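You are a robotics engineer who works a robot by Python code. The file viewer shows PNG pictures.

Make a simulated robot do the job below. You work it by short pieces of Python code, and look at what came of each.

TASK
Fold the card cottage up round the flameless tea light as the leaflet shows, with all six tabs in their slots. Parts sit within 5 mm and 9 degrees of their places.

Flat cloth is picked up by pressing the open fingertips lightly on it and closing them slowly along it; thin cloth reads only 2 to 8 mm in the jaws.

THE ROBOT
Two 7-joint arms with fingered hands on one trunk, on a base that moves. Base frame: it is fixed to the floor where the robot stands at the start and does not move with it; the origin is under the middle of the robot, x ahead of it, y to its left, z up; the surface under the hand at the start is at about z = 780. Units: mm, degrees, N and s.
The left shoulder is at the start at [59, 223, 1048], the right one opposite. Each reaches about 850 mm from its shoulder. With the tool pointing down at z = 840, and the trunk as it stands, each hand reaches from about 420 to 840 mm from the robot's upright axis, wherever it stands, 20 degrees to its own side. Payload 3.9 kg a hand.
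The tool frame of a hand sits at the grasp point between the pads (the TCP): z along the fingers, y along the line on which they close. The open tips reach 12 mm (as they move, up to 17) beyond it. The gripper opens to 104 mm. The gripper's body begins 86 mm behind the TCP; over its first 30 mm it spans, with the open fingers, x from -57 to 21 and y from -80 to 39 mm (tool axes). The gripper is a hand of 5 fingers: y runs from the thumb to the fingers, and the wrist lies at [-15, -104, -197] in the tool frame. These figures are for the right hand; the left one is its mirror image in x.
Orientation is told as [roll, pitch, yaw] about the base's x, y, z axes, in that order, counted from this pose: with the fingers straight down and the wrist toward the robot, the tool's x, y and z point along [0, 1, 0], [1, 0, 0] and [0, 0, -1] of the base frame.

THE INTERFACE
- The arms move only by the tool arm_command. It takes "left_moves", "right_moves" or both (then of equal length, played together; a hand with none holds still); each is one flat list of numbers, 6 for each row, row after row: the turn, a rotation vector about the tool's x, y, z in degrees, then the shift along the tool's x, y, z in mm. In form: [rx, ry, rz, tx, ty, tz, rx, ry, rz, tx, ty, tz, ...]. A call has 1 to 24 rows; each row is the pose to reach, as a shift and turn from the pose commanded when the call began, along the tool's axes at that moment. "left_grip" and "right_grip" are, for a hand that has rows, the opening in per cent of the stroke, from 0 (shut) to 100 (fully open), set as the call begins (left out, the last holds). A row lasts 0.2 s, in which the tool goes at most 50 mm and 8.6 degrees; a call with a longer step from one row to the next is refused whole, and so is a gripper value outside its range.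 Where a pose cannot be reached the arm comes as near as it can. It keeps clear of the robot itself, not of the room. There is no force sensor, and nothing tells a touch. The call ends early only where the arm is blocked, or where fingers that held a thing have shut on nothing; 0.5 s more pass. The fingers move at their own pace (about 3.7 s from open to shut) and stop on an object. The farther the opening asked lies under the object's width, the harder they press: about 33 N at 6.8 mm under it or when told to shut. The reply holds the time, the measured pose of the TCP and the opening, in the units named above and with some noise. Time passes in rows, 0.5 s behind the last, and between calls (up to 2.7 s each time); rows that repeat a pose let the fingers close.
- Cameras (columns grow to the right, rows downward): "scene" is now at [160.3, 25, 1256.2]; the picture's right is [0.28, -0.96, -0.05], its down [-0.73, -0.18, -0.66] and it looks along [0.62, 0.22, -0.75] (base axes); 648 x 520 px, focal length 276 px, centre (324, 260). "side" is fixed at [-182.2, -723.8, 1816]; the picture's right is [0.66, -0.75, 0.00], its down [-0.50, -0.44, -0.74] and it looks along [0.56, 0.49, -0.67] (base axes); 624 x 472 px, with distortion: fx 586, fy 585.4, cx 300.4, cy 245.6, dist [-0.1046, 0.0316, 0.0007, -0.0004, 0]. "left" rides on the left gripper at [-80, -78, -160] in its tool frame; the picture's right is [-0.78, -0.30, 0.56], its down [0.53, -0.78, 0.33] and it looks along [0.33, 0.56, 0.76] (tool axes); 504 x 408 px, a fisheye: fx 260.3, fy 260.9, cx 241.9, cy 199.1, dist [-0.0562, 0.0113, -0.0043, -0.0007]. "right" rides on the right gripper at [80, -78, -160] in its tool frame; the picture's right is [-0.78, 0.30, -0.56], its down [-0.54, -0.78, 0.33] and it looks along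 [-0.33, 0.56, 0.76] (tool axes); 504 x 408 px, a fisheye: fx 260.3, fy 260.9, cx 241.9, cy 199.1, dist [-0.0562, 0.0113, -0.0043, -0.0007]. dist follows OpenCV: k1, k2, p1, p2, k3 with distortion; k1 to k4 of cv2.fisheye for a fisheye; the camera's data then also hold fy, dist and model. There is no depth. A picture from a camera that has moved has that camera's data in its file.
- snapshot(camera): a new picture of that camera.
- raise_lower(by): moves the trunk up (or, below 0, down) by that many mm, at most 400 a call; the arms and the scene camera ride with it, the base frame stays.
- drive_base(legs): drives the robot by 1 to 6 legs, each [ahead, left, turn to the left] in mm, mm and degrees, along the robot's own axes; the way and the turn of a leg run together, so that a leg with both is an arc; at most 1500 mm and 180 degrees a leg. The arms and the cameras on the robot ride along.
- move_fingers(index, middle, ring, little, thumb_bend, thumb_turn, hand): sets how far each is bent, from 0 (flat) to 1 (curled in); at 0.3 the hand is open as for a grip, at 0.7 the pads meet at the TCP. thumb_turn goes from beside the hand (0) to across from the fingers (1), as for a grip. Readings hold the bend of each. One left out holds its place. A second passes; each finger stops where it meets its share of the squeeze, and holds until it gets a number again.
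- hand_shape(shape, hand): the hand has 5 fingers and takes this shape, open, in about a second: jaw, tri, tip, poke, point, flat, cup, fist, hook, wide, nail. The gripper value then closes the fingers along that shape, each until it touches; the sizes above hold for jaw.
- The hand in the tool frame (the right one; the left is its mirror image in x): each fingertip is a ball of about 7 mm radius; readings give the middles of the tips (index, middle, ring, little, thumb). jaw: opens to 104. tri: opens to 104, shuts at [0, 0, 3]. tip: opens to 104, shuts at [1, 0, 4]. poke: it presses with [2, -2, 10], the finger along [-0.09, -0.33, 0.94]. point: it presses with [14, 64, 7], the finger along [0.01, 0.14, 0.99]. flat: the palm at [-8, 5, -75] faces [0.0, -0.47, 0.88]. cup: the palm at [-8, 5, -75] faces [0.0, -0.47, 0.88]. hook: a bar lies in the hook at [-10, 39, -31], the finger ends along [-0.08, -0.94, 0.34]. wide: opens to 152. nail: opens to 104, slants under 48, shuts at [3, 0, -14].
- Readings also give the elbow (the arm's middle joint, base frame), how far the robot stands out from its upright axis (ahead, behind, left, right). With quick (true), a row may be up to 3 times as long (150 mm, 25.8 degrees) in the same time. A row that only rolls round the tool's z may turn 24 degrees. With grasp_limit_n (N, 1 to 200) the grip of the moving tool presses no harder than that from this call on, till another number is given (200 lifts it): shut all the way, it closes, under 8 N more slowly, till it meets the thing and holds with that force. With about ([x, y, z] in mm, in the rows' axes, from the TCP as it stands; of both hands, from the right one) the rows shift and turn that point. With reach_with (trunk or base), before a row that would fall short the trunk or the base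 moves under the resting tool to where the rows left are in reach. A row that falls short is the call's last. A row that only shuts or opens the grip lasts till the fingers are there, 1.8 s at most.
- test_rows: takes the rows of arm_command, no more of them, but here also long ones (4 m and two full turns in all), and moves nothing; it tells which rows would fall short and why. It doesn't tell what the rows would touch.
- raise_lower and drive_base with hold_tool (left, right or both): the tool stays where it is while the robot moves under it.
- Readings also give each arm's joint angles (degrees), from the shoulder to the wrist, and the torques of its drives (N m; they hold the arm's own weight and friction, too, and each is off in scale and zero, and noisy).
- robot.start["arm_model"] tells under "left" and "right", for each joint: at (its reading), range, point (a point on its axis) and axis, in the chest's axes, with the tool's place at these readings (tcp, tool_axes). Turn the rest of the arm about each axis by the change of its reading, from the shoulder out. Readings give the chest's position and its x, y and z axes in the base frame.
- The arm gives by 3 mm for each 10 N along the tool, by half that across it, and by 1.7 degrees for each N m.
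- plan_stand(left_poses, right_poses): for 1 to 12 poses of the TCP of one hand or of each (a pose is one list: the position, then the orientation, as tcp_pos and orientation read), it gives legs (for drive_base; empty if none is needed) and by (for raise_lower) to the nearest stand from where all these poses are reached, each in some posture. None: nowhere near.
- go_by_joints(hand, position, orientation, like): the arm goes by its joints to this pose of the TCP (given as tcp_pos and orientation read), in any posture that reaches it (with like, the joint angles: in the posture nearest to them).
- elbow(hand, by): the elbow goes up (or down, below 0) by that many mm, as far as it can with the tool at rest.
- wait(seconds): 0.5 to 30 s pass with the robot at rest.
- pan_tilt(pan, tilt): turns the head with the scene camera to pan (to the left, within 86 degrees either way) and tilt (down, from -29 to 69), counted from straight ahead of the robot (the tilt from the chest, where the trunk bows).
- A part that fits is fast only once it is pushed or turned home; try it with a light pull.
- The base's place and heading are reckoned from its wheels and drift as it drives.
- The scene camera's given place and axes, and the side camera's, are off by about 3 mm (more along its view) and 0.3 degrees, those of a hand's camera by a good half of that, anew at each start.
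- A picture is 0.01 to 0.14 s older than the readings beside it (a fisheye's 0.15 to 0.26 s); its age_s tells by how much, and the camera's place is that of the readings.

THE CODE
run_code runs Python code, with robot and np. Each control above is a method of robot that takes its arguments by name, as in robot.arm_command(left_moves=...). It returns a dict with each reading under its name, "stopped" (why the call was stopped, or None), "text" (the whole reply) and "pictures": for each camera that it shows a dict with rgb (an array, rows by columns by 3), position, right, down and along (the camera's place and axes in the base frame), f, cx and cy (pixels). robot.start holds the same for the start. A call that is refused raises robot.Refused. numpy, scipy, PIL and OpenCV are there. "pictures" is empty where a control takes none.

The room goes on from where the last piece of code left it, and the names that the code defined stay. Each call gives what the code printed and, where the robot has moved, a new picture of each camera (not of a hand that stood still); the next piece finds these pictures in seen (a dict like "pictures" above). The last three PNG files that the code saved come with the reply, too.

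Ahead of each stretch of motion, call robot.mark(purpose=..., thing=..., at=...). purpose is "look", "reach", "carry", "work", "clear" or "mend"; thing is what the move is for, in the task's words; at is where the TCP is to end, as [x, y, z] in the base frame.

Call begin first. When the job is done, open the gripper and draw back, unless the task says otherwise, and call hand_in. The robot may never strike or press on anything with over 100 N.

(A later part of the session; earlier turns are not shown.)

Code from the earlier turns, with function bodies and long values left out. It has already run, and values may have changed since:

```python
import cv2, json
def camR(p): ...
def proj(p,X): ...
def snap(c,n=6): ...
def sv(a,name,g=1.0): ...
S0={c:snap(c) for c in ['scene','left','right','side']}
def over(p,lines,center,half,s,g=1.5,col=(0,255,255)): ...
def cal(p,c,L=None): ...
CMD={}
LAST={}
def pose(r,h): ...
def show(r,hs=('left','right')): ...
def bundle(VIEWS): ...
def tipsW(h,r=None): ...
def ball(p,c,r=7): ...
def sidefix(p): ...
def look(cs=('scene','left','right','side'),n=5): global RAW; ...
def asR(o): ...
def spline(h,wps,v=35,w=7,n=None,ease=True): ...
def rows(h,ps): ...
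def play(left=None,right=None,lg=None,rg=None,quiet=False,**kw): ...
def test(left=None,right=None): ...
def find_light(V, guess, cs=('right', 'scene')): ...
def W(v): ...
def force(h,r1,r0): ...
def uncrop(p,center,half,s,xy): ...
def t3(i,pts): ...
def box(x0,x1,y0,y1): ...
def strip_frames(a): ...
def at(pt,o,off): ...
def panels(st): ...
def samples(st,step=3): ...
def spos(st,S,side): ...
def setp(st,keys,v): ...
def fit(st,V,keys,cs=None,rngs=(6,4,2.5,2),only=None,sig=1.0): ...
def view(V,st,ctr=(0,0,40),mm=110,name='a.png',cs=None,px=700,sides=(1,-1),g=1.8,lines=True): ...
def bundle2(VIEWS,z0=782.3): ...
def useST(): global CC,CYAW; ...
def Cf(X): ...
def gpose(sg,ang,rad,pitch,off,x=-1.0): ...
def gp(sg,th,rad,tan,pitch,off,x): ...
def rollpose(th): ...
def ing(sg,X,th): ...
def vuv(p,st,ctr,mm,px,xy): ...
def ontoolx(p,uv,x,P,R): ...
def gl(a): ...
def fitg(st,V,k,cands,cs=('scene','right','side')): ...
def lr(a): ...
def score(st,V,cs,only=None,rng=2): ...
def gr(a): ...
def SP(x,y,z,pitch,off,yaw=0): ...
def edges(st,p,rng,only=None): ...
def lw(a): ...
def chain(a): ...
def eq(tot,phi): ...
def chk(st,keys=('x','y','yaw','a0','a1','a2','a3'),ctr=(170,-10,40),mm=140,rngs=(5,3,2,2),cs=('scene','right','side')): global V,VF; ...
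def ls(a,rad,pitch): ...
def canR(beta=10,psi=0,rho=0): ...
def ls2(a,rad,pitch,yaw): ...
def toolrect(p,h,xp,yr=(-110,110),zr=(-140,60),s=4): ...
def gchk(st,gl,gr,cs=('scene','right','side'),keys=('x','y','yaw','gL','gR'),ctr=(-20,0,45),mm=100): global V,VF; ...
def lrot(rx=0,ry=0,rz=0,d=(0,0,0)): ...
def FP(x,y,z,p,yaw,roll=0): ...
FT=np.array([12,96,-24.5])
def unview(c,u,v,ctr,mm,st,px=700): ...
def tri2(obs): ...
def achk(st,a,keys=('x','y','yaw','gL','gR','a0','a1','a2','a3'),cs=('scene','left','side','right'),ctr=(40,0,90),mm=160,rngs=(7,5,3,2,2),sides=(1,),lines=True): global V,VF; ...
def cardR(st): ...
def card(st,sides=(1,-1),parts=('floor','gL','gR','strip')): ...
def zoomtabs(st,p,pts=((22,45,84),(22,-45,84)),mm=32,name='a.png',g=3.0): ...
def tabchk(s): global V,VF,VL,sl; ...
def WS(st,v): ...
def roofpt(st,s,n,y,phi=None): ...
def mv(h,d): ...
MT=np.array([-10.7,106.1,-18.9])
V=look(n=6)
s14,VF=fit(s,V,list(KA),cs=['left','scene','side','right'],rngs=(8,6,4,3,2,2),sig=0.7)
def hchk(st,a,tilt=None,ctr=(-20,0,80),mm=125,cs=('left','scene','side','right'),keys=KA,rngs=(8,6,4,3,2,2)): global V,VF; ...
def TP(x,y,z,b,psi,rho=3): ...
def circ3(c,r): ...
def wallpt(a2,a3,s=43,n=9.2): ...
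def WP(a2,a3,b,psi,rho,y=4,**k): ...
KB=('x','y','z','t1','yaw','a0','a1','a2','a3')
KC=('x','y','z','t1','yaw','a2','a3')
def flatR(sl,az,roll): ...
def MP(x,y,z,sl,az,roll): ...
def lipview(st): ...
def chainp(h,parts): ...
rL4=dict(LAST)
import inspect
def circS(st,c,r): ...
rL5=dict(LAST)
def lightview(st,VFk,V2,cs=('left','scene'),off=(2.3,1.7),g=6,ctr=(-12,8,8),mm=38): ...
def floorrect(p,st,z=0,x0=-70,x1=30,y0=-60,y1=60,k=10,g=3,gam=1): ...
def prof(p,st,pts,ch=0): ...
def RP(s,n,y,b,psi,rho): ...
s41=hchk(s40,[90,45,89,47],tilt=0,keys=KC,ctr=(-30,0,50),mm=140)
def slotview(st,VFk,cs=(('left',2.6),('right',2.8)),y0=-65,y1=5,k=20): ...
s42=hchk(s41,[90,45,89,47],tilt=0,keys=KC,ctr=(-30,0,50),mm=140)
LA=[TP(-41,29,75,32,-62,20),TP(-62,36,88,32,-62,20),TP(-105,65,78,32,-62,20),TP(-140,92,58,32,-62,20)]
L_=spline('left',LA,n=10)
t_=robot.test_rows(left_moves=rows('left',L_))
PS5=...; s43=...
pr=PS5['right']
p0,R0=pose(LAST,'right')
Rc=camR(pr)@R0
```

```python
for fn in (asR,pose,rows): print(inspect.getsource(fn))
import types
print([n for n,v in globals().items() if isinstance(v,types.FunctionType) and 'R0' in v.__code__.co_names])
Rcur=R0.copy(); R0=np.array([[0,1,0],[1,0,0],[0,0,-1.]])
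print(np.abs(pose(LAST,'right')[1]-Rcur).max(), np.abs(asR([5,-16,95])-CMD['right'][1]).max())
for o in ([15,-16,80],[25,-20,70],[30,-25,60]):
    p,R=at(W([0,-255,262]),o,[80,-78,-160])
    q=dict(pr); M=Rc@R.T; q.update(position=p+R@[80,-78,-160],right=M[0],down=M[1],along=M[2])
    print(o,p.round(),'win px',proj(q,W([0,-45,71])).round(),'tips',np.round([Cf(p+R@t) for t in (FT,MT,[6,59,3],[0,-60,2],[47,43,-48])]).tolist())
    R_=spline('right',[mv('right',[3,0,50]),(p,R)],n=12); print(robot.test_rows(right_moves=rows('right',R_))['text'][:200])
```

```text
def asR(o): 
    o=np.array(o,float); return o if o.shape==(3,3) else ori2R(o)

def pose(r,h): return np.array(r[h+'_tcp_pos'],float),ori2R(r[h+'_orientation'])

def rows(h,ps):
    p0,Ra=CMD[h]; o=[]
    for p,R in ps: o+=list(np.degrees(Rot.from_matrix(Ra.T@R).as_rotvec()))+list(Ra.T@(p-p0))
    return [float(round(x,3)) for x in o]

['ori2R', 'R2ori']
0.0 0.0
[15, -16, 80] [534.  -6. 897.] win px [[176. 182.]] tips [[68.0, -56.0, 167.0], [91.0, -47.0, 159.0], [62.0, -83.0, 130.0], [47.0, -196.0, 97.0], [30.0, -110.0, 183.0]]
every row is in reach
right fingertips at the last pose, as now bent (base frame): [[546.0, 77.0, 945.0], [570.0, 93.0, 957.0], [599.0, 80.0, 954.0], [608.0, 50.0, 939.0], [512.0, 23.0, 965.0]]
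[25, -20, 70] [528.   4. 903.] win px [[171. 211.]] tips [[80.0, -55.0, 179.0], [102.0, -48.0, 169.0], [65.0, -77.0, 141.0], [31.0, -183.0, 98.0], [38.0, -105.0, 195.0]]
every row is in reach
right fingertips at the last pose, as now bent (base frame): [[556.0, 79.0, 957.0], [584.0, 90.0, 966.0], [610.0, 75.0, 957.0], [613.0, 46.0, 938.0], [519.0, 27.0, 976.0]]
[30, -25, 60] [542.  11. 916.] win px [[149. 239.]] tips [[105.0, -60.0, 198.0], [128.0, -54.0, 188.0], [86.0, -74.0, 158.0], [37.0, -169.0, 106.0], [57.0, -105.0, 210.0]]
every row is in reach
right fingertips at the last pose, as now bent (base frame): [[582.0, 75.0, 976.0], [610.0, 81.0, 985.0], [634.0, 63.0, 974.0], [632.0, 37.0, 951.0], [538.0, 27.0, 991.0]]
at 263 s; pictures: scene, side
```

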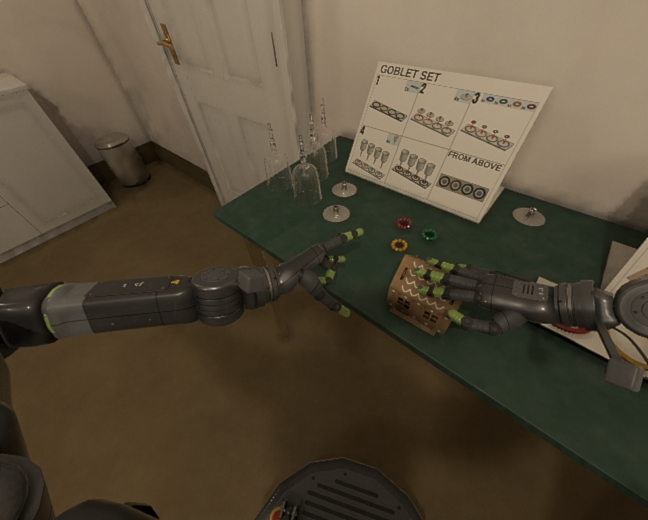

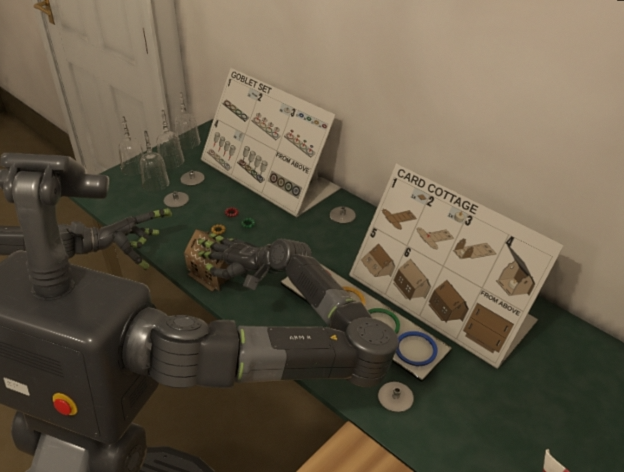

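```python
R_=spline('right',[mv('right',[2,0,28]),mv('right',[5,-3,58]),at(W([0,-255,262]),[15,-16,80],[80,-78,-160])],n=12)
robot.mark(purpose='clear',thing='card cottage',at=R_[-1][0].round(0).tolist())
r=play(right=R_)
s44=hchk(s43,[90,45,90,45],tilt=0,keys=KB,ctr=(0,0,50),mm=120)
print(KB)
VFk=dict(VF); V3=look(n=24); P3={c:dict(VFk[c],rgb=V3[c]['rgb']) for c in V3}
view(P3,s44,(0,0,50),100,name='b.png',lines=False,g=2.4)
```

```text
t 266.1 stopped None
right [534.4, -5.1, 897.5] [15.0, -16.0, 79.9] open 53.0 q [83.9, 67.2, -69.4, 101.1, 123.8, -56.1, -31.7] 
   tips [[11.0, 95.9, -25.2], [-10.9, 106.8, -21.2], [-32.6, 97.8, -23.6], [-54.4, 75.9, -36.1], [47.5, 43.3, -47.3]] bend [0.0, 0.0, 0.0, 0.0, 1.0, 0.03] 
   tau [11.23, 3.74, 5.83, 1.2, 0.61, 0.79, 0.14] cmd [534.5  -5.6 897.4]
{'c': [475.6, 133.5, 783.7], 'yaw': 0.6, 'gL': 90, 'gR': 90, 'a': [90.3, 45.6, 89.1, 46.5], 'tilt': [0.0, 0.1]} sd {'x': 0.7, 'y': 0.6, 'z': 0.6, 't1': 0.2, 'yaw': 0.1, 'a0': 0.3, 'a1': 0.6, 'a2': 0.5, 'a3': 0.6} {'left': (147, [0.0, -0.1, -0.0]), 'scene': (152, [0.7, -0.3, 0.2]), 'side': (173, [0.1, -0.0, 0.1]), 'right': (141, [-2.2, 0.5, -0.3])} med 0.28
[[45.0, -1.2], [44.7, 58.8], [-1.0, 103.1], [-46.0, 58.2], [-44.6, -3.1]]
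right [[68.7, -55.3, 166.4], [90.9, -46.1, 160.3], [110.7, -57.8, 154.7], [130.3, -84.7, 154.9], [28.7, -107.8, 181.5]]
left [[-13.8, 147.4, 121.9], [-4.5, 157.0, 101.0], [-123.9, 162.5, 76.7], [-47.7, 165.0, 62.8], [-139.5, 93.1, 56.1]]
('x', 'y', 'z', 't1', 'yaw', 'a0', 'a1', 'a2', 'a3')
at 266 s; pictures: scene, right, side, a.png, b.png
```

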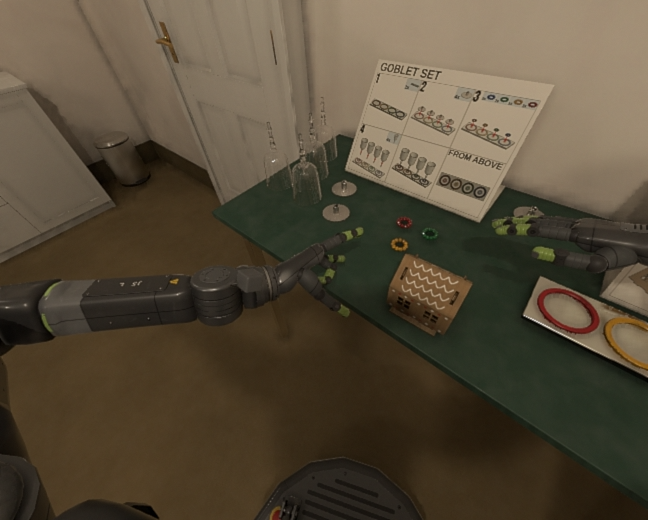

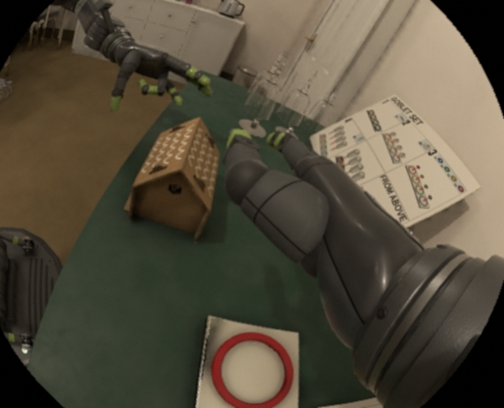

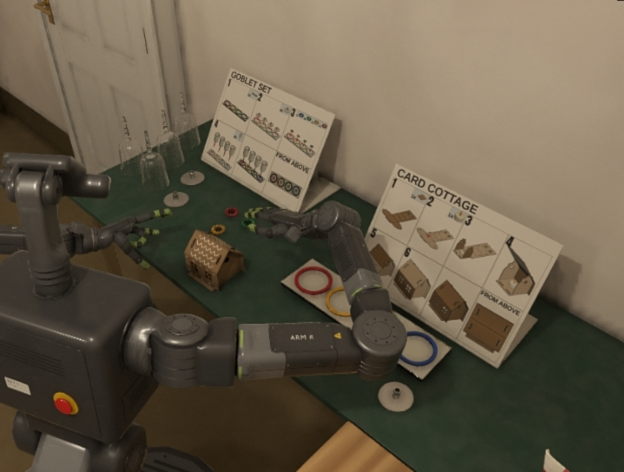

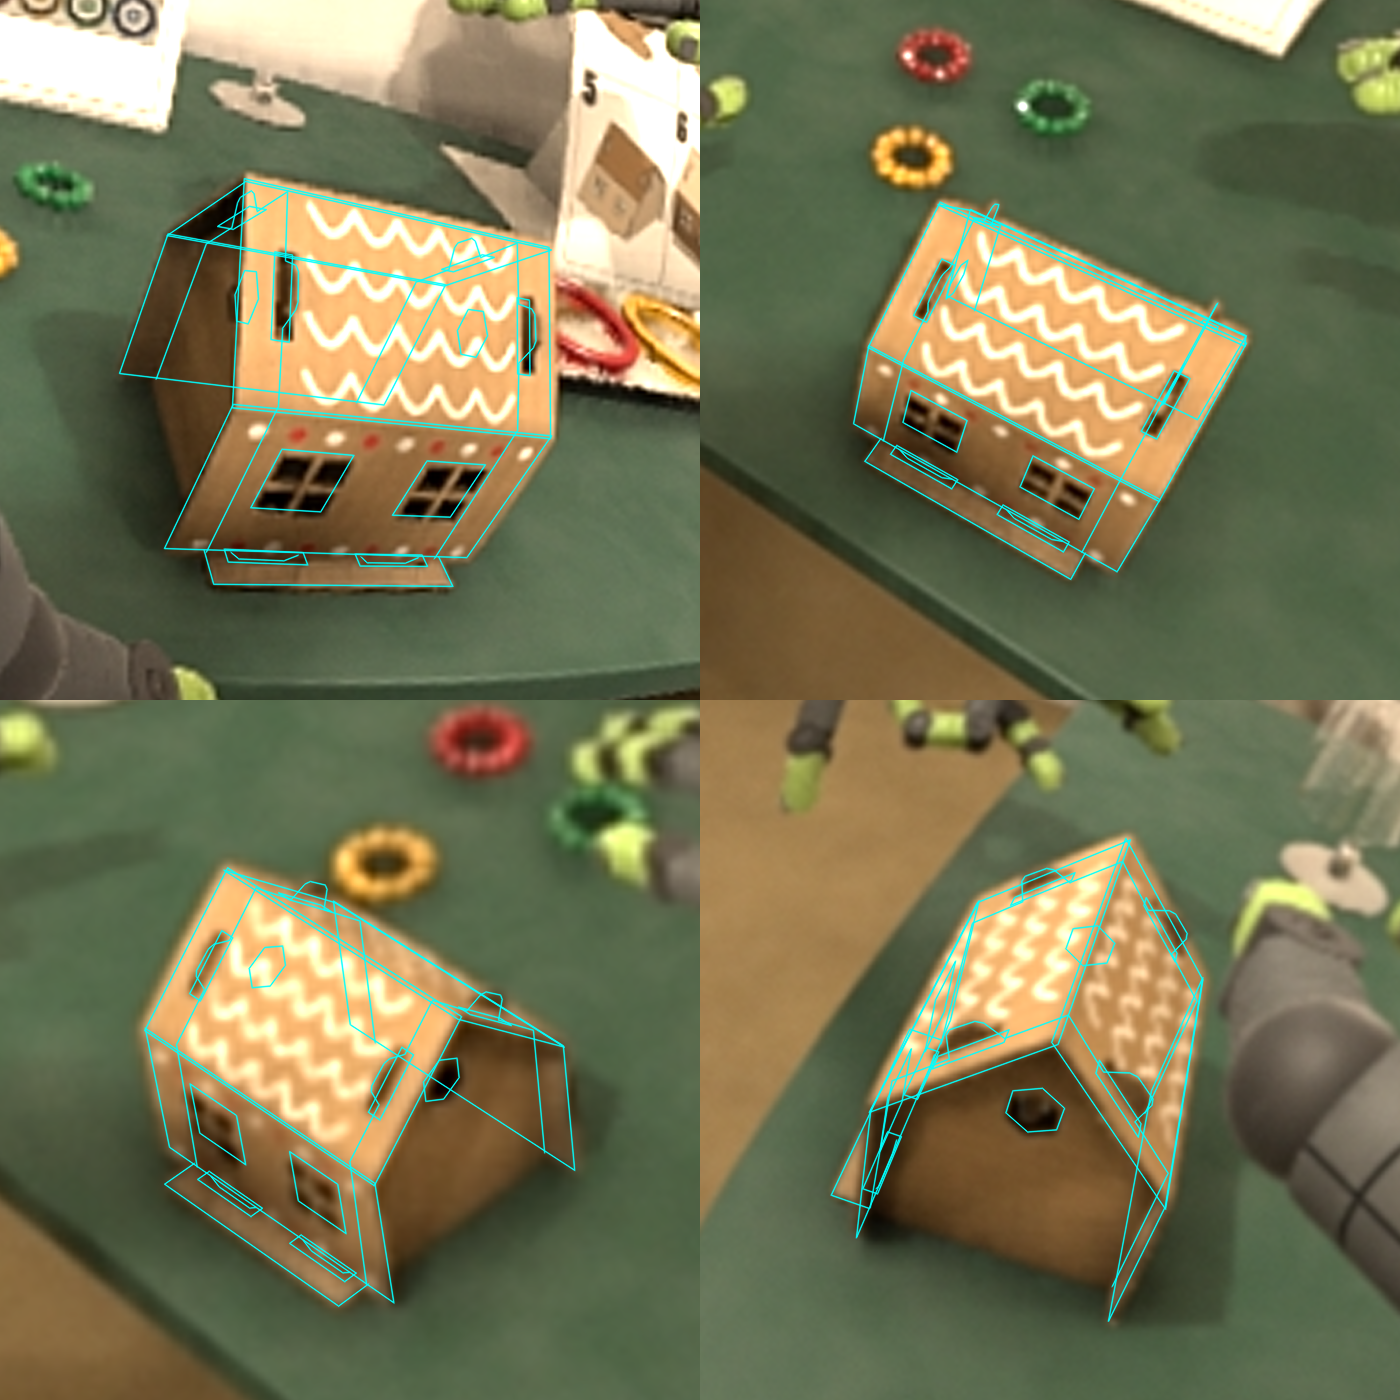

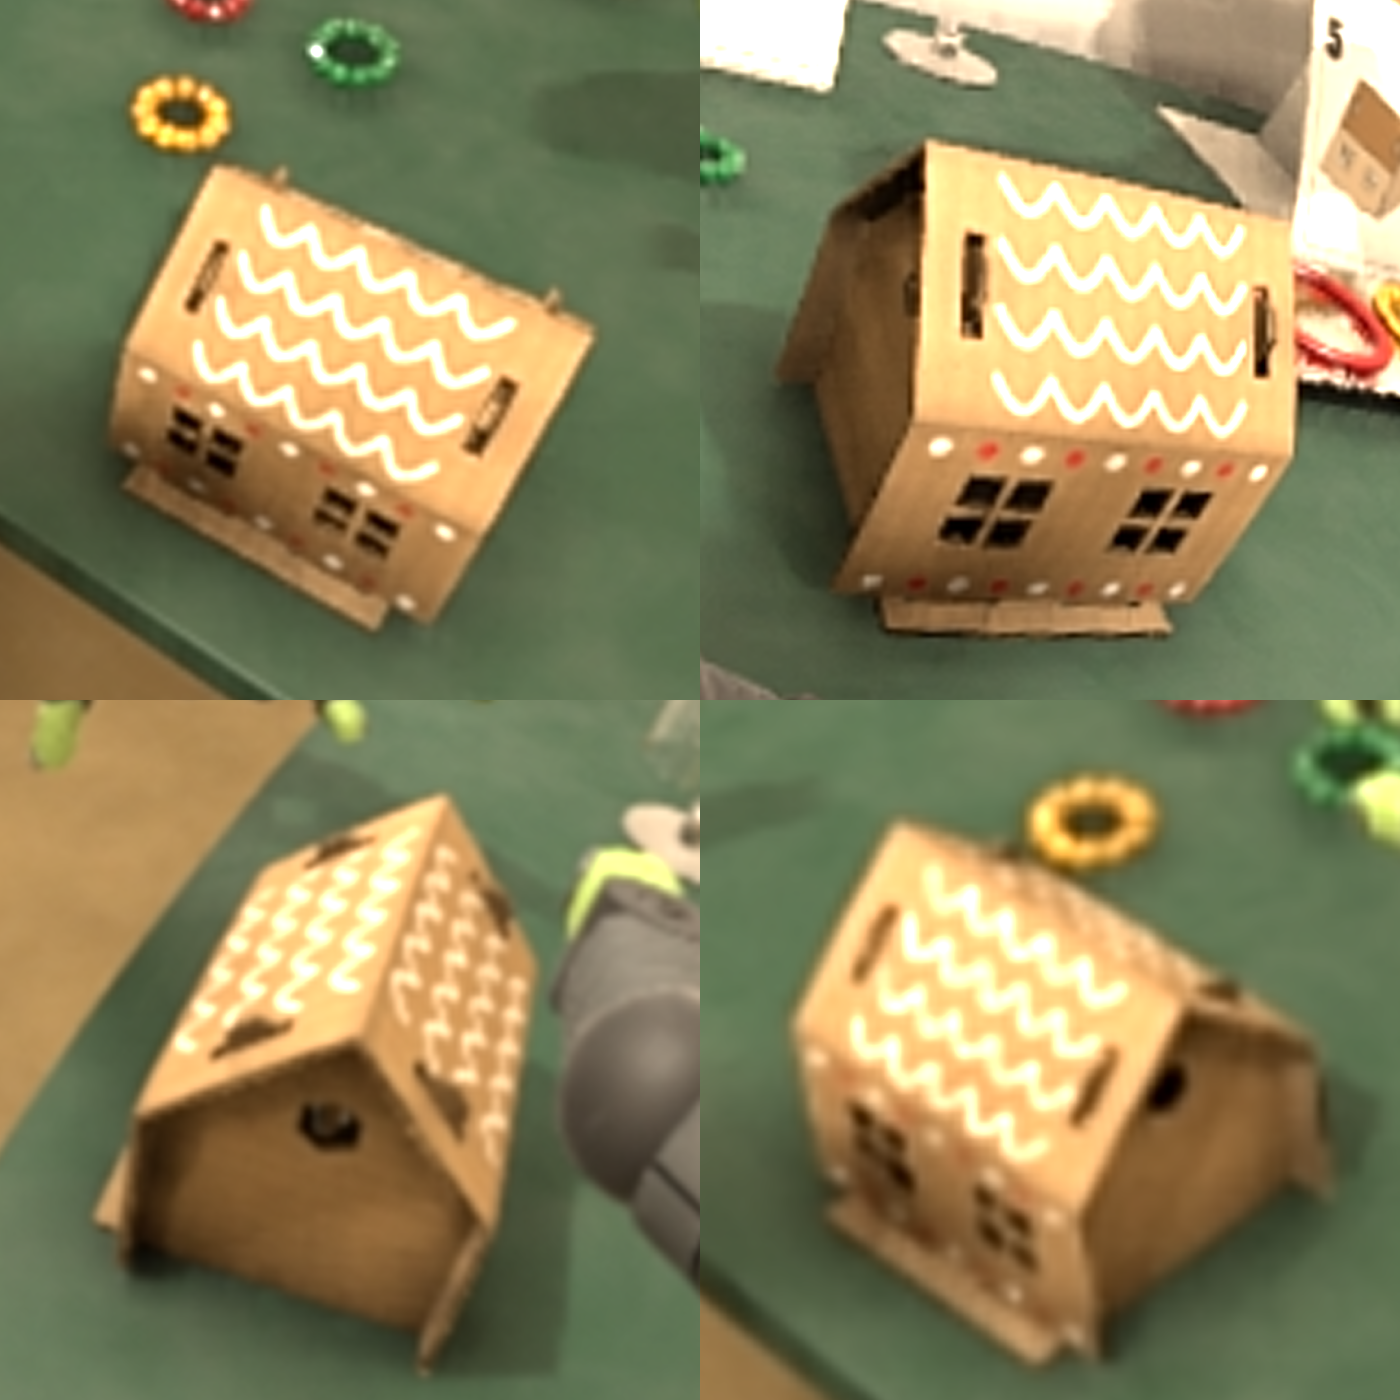

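```python
ims=[]
for c,ctr,mm in (('right',(0,0,30),22),('left',(-8,0,8),36)):
    pp=dict(VFk[c],rgb=snap(c,48)['rgb']); P3[c]=pp
    X=WS(s44,ctr); hh=int(np.abs(proj(pp,ball(pp,X,mm))-proj(pp,X)).max())
    rowi=[]
    for ln in ([],[circS(s44,(0,0,0),19),circS(s44,(0,0,18),19),np.array([WS(s44,(0,0,18)),WS(s44,(0,0,36))])]+card(s44,(1,-1),('gR',) if c=='right' else ('strip',))):
        rowi.append(cv2.resize(over(pp,ln,X,hh,350/hh,9),(700,700)))
    ims.append(np.hstack(rowi))
sv(np.vstack(ims),'b.png')
```

```text
at 266 s; pictures: b.png
```

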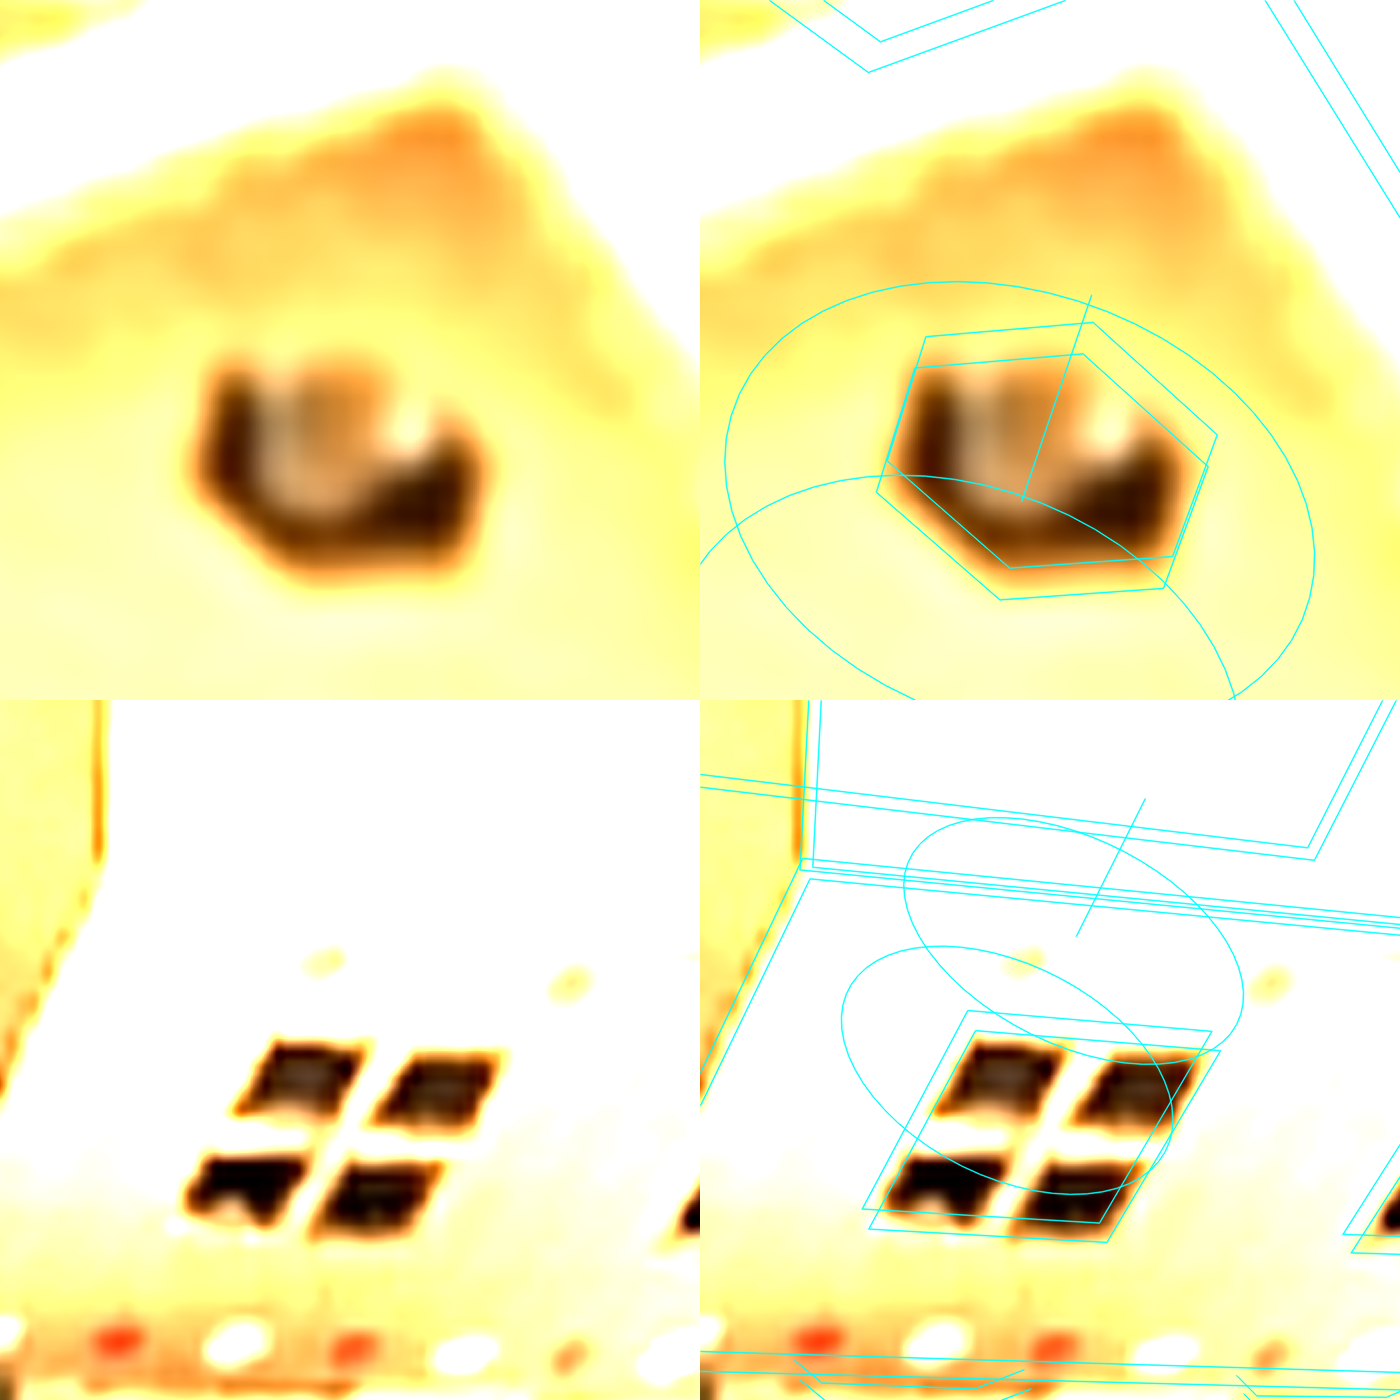

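```python
im1,f1=floorrect(P3['right'],s44,z=18,x0=-15,x1=15,y0=-12,y1=18,k=23,g=4.5)
cv2.circle(im1,f1(0,0),5*23,(0,255,255),1); cv2.drawMarker(im1,f1(0,0),(0,255,255))
im2,f2=floorrect(P3['left'],s44,z=0,x0=-28,x1=12,y0=-22,y1=22,k=17.25,g=16)
for o,cl in (((0,0),(0,255,255)),((1.2,2.2),(255,0,255))): cv2.circle(im2,f2(*o),int(19*17.25),cl,1)
h_=min(im1.shape[0],im2.shape[0]); sv(np.hstack([im1[:h_],im2[:h_]]),'b.png')
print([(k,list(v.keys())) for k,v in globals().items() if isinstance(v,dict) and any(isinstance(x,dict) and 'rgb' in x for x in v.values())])
```

```text
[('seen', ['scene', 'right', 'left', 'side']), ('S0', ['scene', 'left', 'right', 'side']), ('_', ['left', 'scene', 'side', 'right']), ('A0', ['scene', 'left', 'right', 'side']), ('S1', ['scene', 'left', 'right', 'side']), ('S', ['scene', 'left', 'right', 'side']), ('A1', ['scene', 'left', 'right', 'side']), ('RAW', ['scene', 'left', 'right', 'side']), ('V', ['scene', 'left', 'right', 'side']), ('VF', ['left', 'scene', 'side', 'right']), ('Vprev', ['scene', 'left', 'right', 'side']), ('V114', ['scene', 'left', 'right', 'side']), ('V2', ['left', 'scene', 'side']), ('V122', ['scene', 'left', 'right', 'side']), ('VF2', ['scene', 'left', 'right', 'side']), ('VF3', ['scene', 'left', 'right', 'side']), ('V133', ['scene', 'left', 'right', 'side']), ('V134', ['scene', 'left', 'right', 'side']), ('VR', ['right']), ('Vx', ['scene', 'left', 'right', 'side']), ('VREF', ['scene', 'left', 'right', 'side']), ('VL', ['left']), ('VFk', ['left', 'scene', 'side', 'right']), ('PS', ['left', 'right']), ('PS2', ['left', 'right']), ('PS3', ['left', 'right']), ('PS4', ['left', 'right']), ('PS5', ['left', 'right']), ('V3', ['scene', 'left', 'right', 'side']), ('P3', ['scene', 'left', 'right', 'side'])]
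at 266 s; pictures: b.png
```

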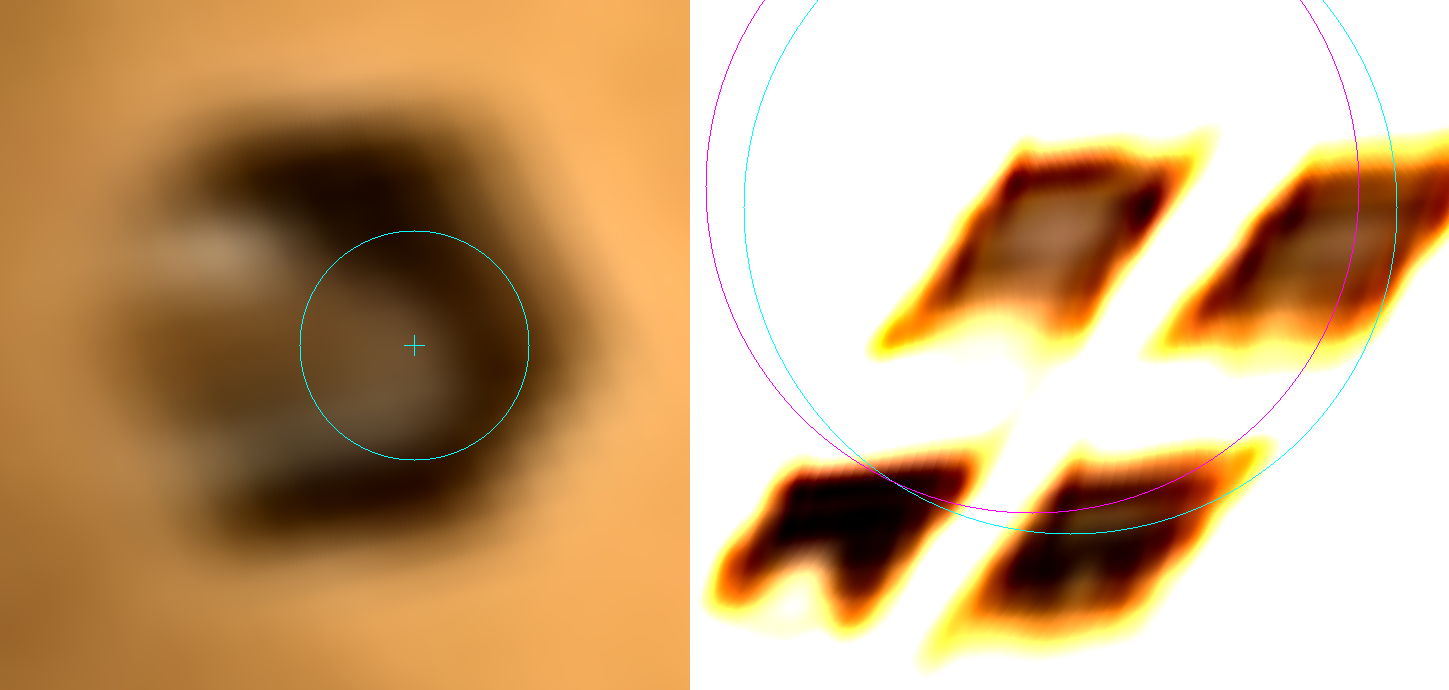

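```python
L_=spline('left',[mv('left',[0,25,30])],n=6); R_=spline('right',[mv('right',[-10,-25,25])],n=6)
t_=robot.test_rows(left_moves=rows('left',L_),right_moves=rows('right',R_)); print(t_['text'][:300])
if 'every row is in reach' in t_['text']:
    robot.mark(purpose='clear',thing='card cottage',at=R_[-1][0].round(0).tolist())
    r=play(left=L_,right=R_,lg=100,rg=100)
    s45=hchk(s44,[90,45,90,45],tilt=0,keys=KB,ctr=(0,0,50),mm=120)
    a0=S0['side']['rgb'].astype(float); a1=V['side']['rgb'].astype(float)
    sv(cv2.resize(np.clip(np.vstack([a0[50:400,90:590],a1[50:400,90:590]])*1.8,0,255).astype(np.uint8),None,fx=2,fy=2,interpolation=cv2.INTER_CUBIC),'b.png')
```

```text
every row is in reach
left fingertips at the last pose, as now bent (base frame): [[459.0, 305.0, 937.0], [469.0, 315.0, 916.0], [349.0, 319.0, 892.0], [426.0, 322.0, 878.0], [334.0, 250.0, 871.0]]
right fingertips at the last pose, as now bent (base frame): [[536.0, 54.0, 975.0], [557.0, 63.0, 968.
t 268.4 stopped None
left [383.2, 267.6, 887.0] [-56.3, -16.9, 18.0] open 101.8 q [81.5, 72.0, -90.7, 129.6, 6.0, -11.6, 125.5] 
   tips [[-9.3, 58.8, 3.4], [7.5, 58.7, 4.1], [23.7, -7.6, -56.1], [36.0, -8.4, -61.2], [-0.4, -60.4, 0.6]] bend [0.3, 0.3, 0.95, 0.96, 0.32, 0.97] 
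   tau [8.85, 2.21, 6.39, 2.04, -0.21, 0.37, -0.11] cmd [382.4 268.9 887. ]
right [524.6, -28.3, 922.7] [14.9, -16.0, 79.9] open 96.0 q [85.2, 71.3, -67.0, 103.2, 126.1, -59.5, -31.1] 
   tips [[11.0, 95.9, -25.2], [-10.9, 106.8, -21.2], [-32.6, 97.8, -23.6], [-54.4, 75.9, -36.1], [41.2, 56.7, -47.4]] bend [0.0, 0.0, 0.0, 0.0, 0.7, 0.0] 
   tau [9.69, 2.97, 5.17, 0.73, 0.7, 0.67, 0.0] cmd [524.7 -30.7 922.4]
{'c': [475.0, 133.6, 783.8], 'yaw': 0.8, 'gL': 90, 'gR': 90, 'a': [91.0, 44.5, 89.6, 46.3], 'tilt': [0.0, 0.0]} sd {'x': 0.6, 'y': 0.7, 'z': 0.8, 't1': 0.2, 'yaw': 0.1, 'a0': 0.3, 'a1': 0.6, 'a2': 0.5, 'a3': 0.6} {'left': (157, [-0.4, -0.5, 0.6]), 'scene': (149, [0.3, -0.3, 0.1]), 'side': (177, [0.1, 0.0, 0.1]), 'right': (139, [0.0, 2.0, -1.2])} med 0.23
[[45.0, -1.2], [44.0, 58.8], [-1.4, 103.4], [-46.3, 58.2], [-44.7, -3.0]]
right [[59.3, -78.6, 191.5], [81.5, -69.5, 185.4], [101.3, -81.2, 179.7], [120.8, -108.2, 179.9], [27.6, -119.1, 208.7]]
left [[-35.5, 143.8, 125.9], [-34.2, 153.3, 112.1], [-117.8, 189.3, 111.9], [-119.7, 200.3, 104.5], [-145.0, 117.5, 85.6]]
at 268 s; pictures: scene, right, left, side, a.png, b.png
```

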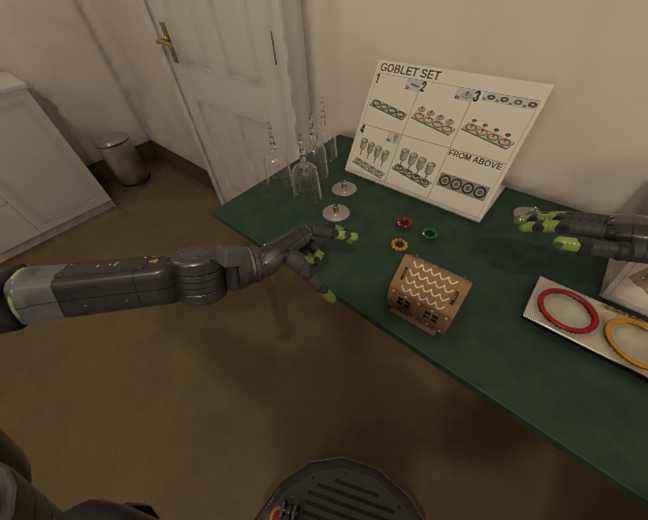

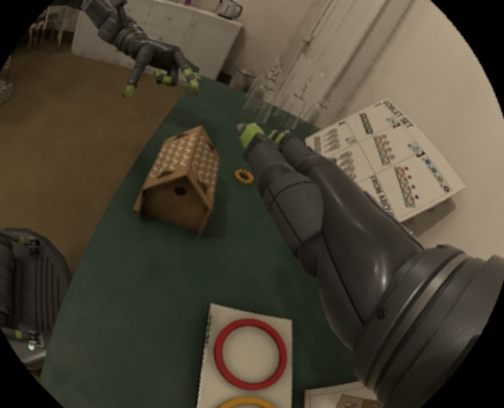

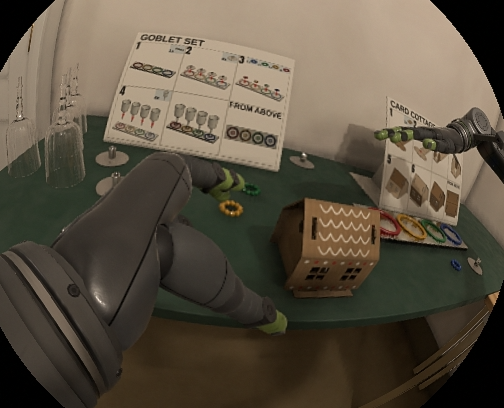

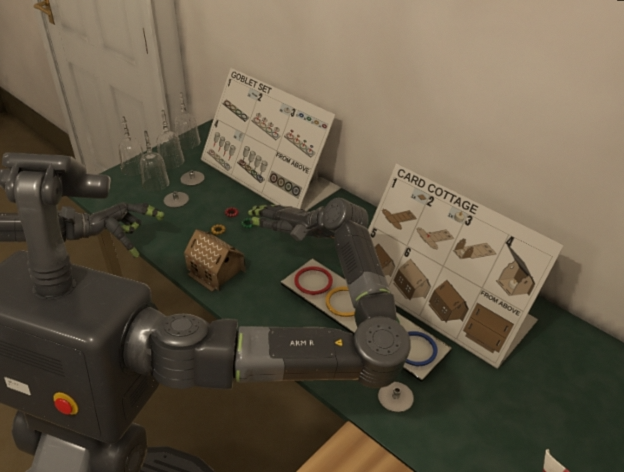

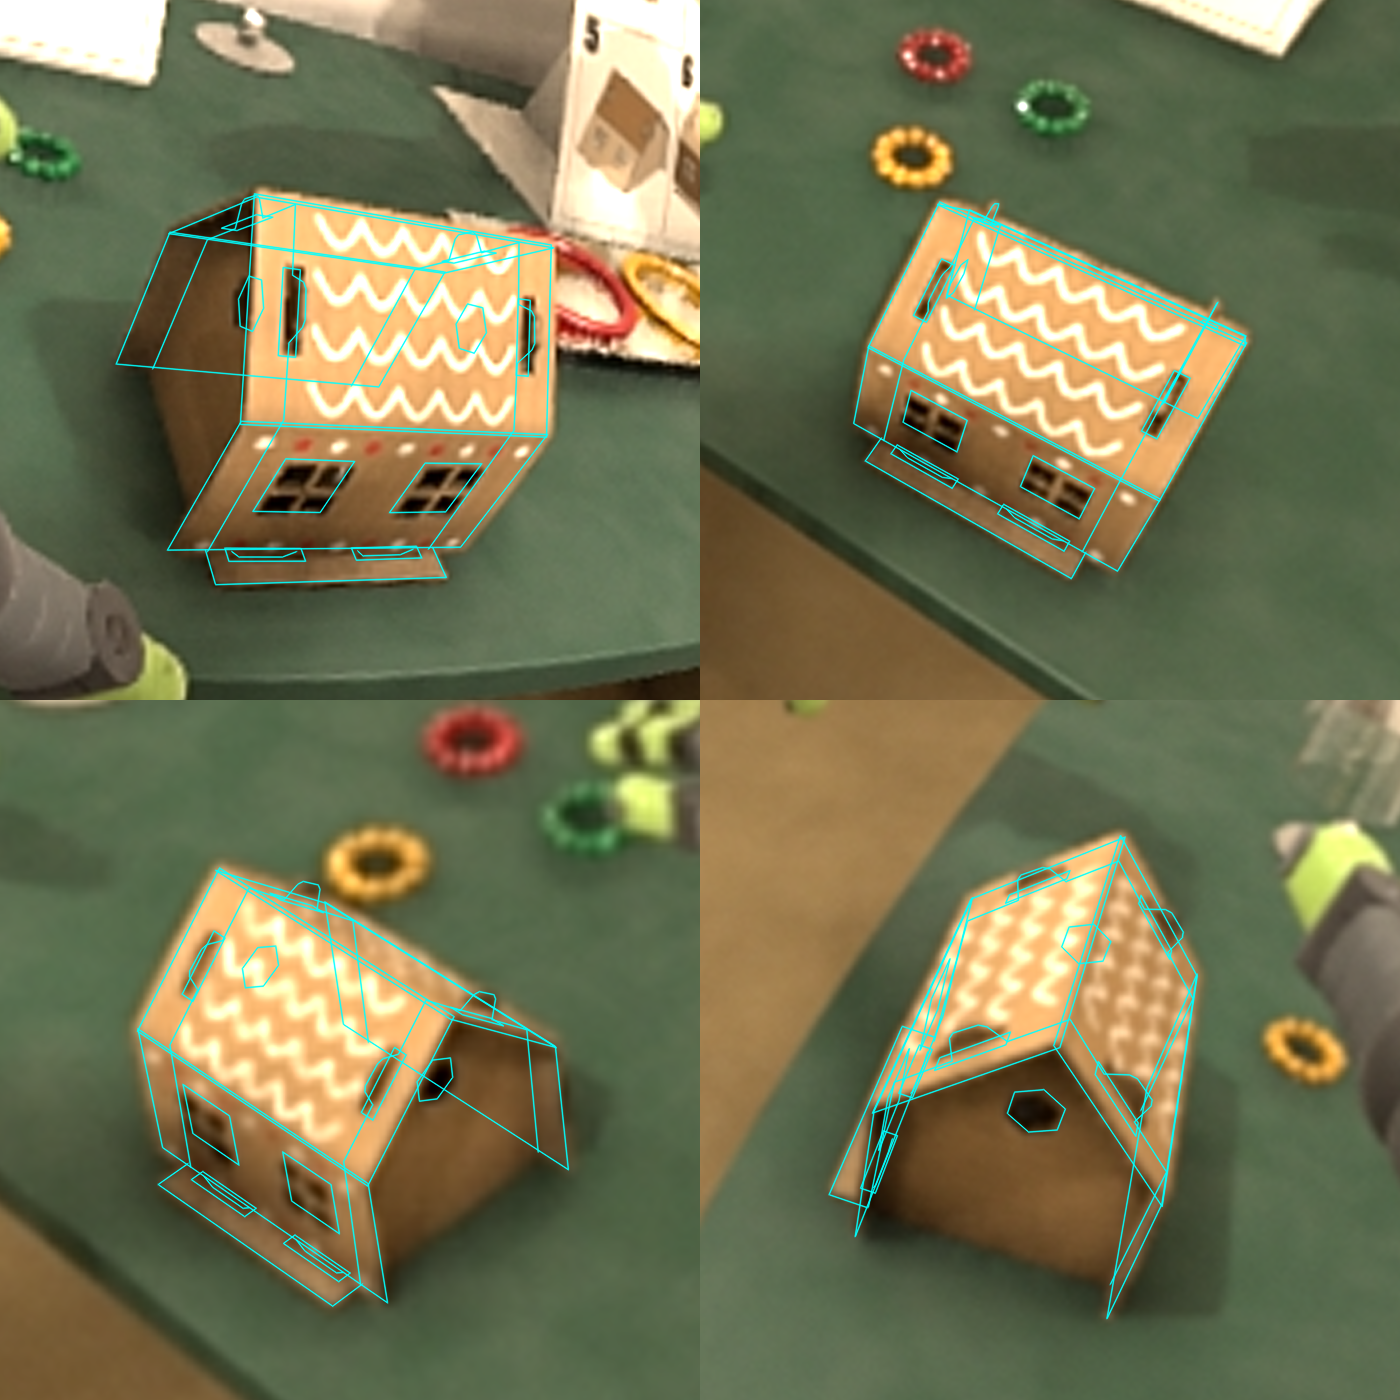

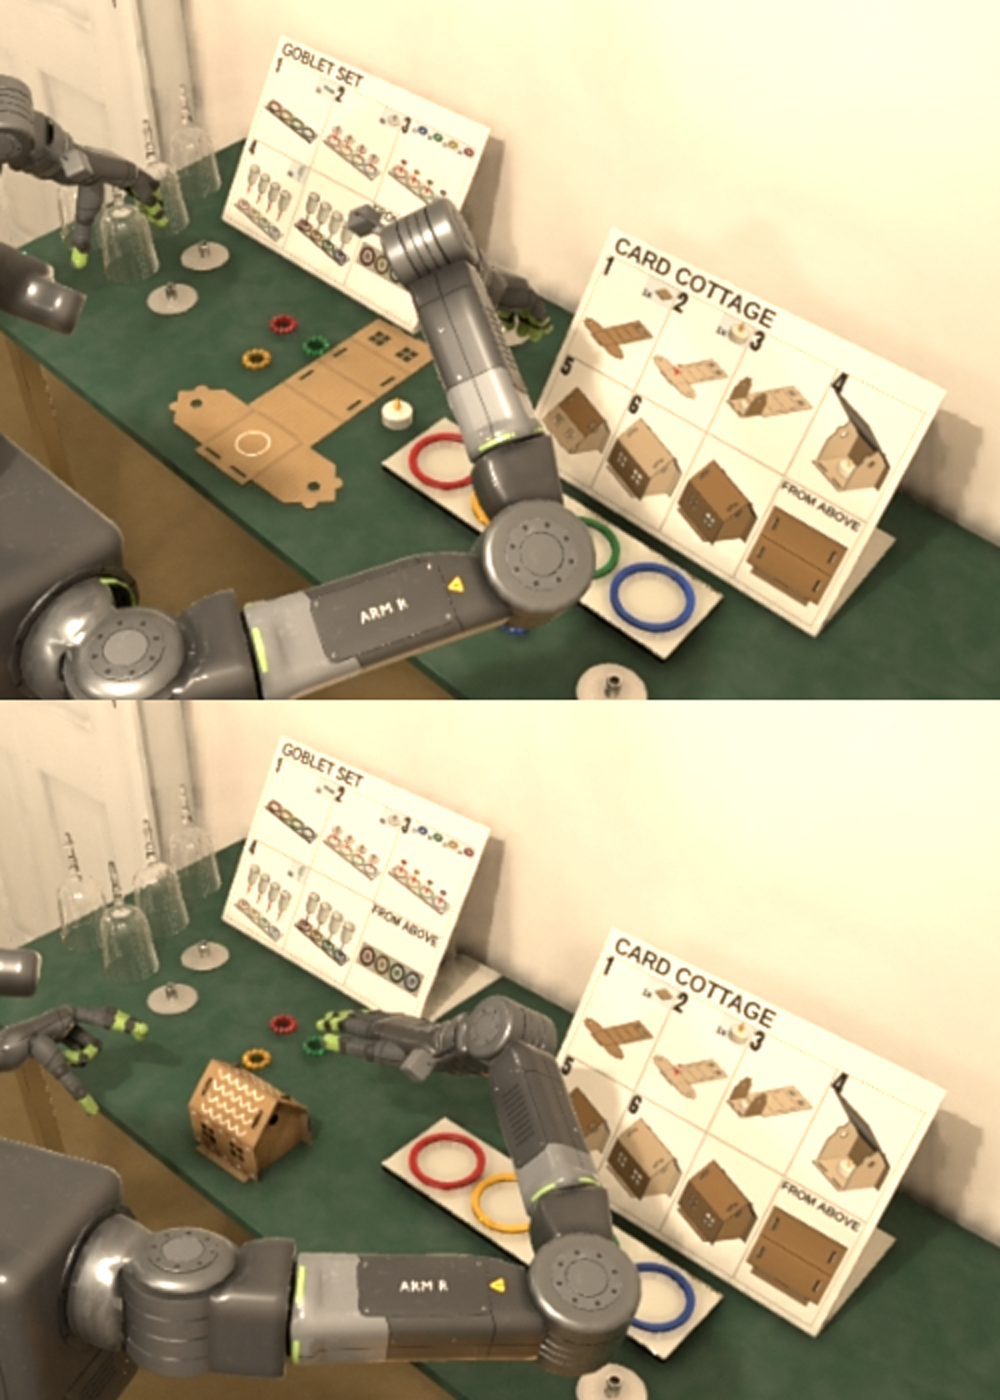

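Request:
hand_in()

```text
Handed in.
```

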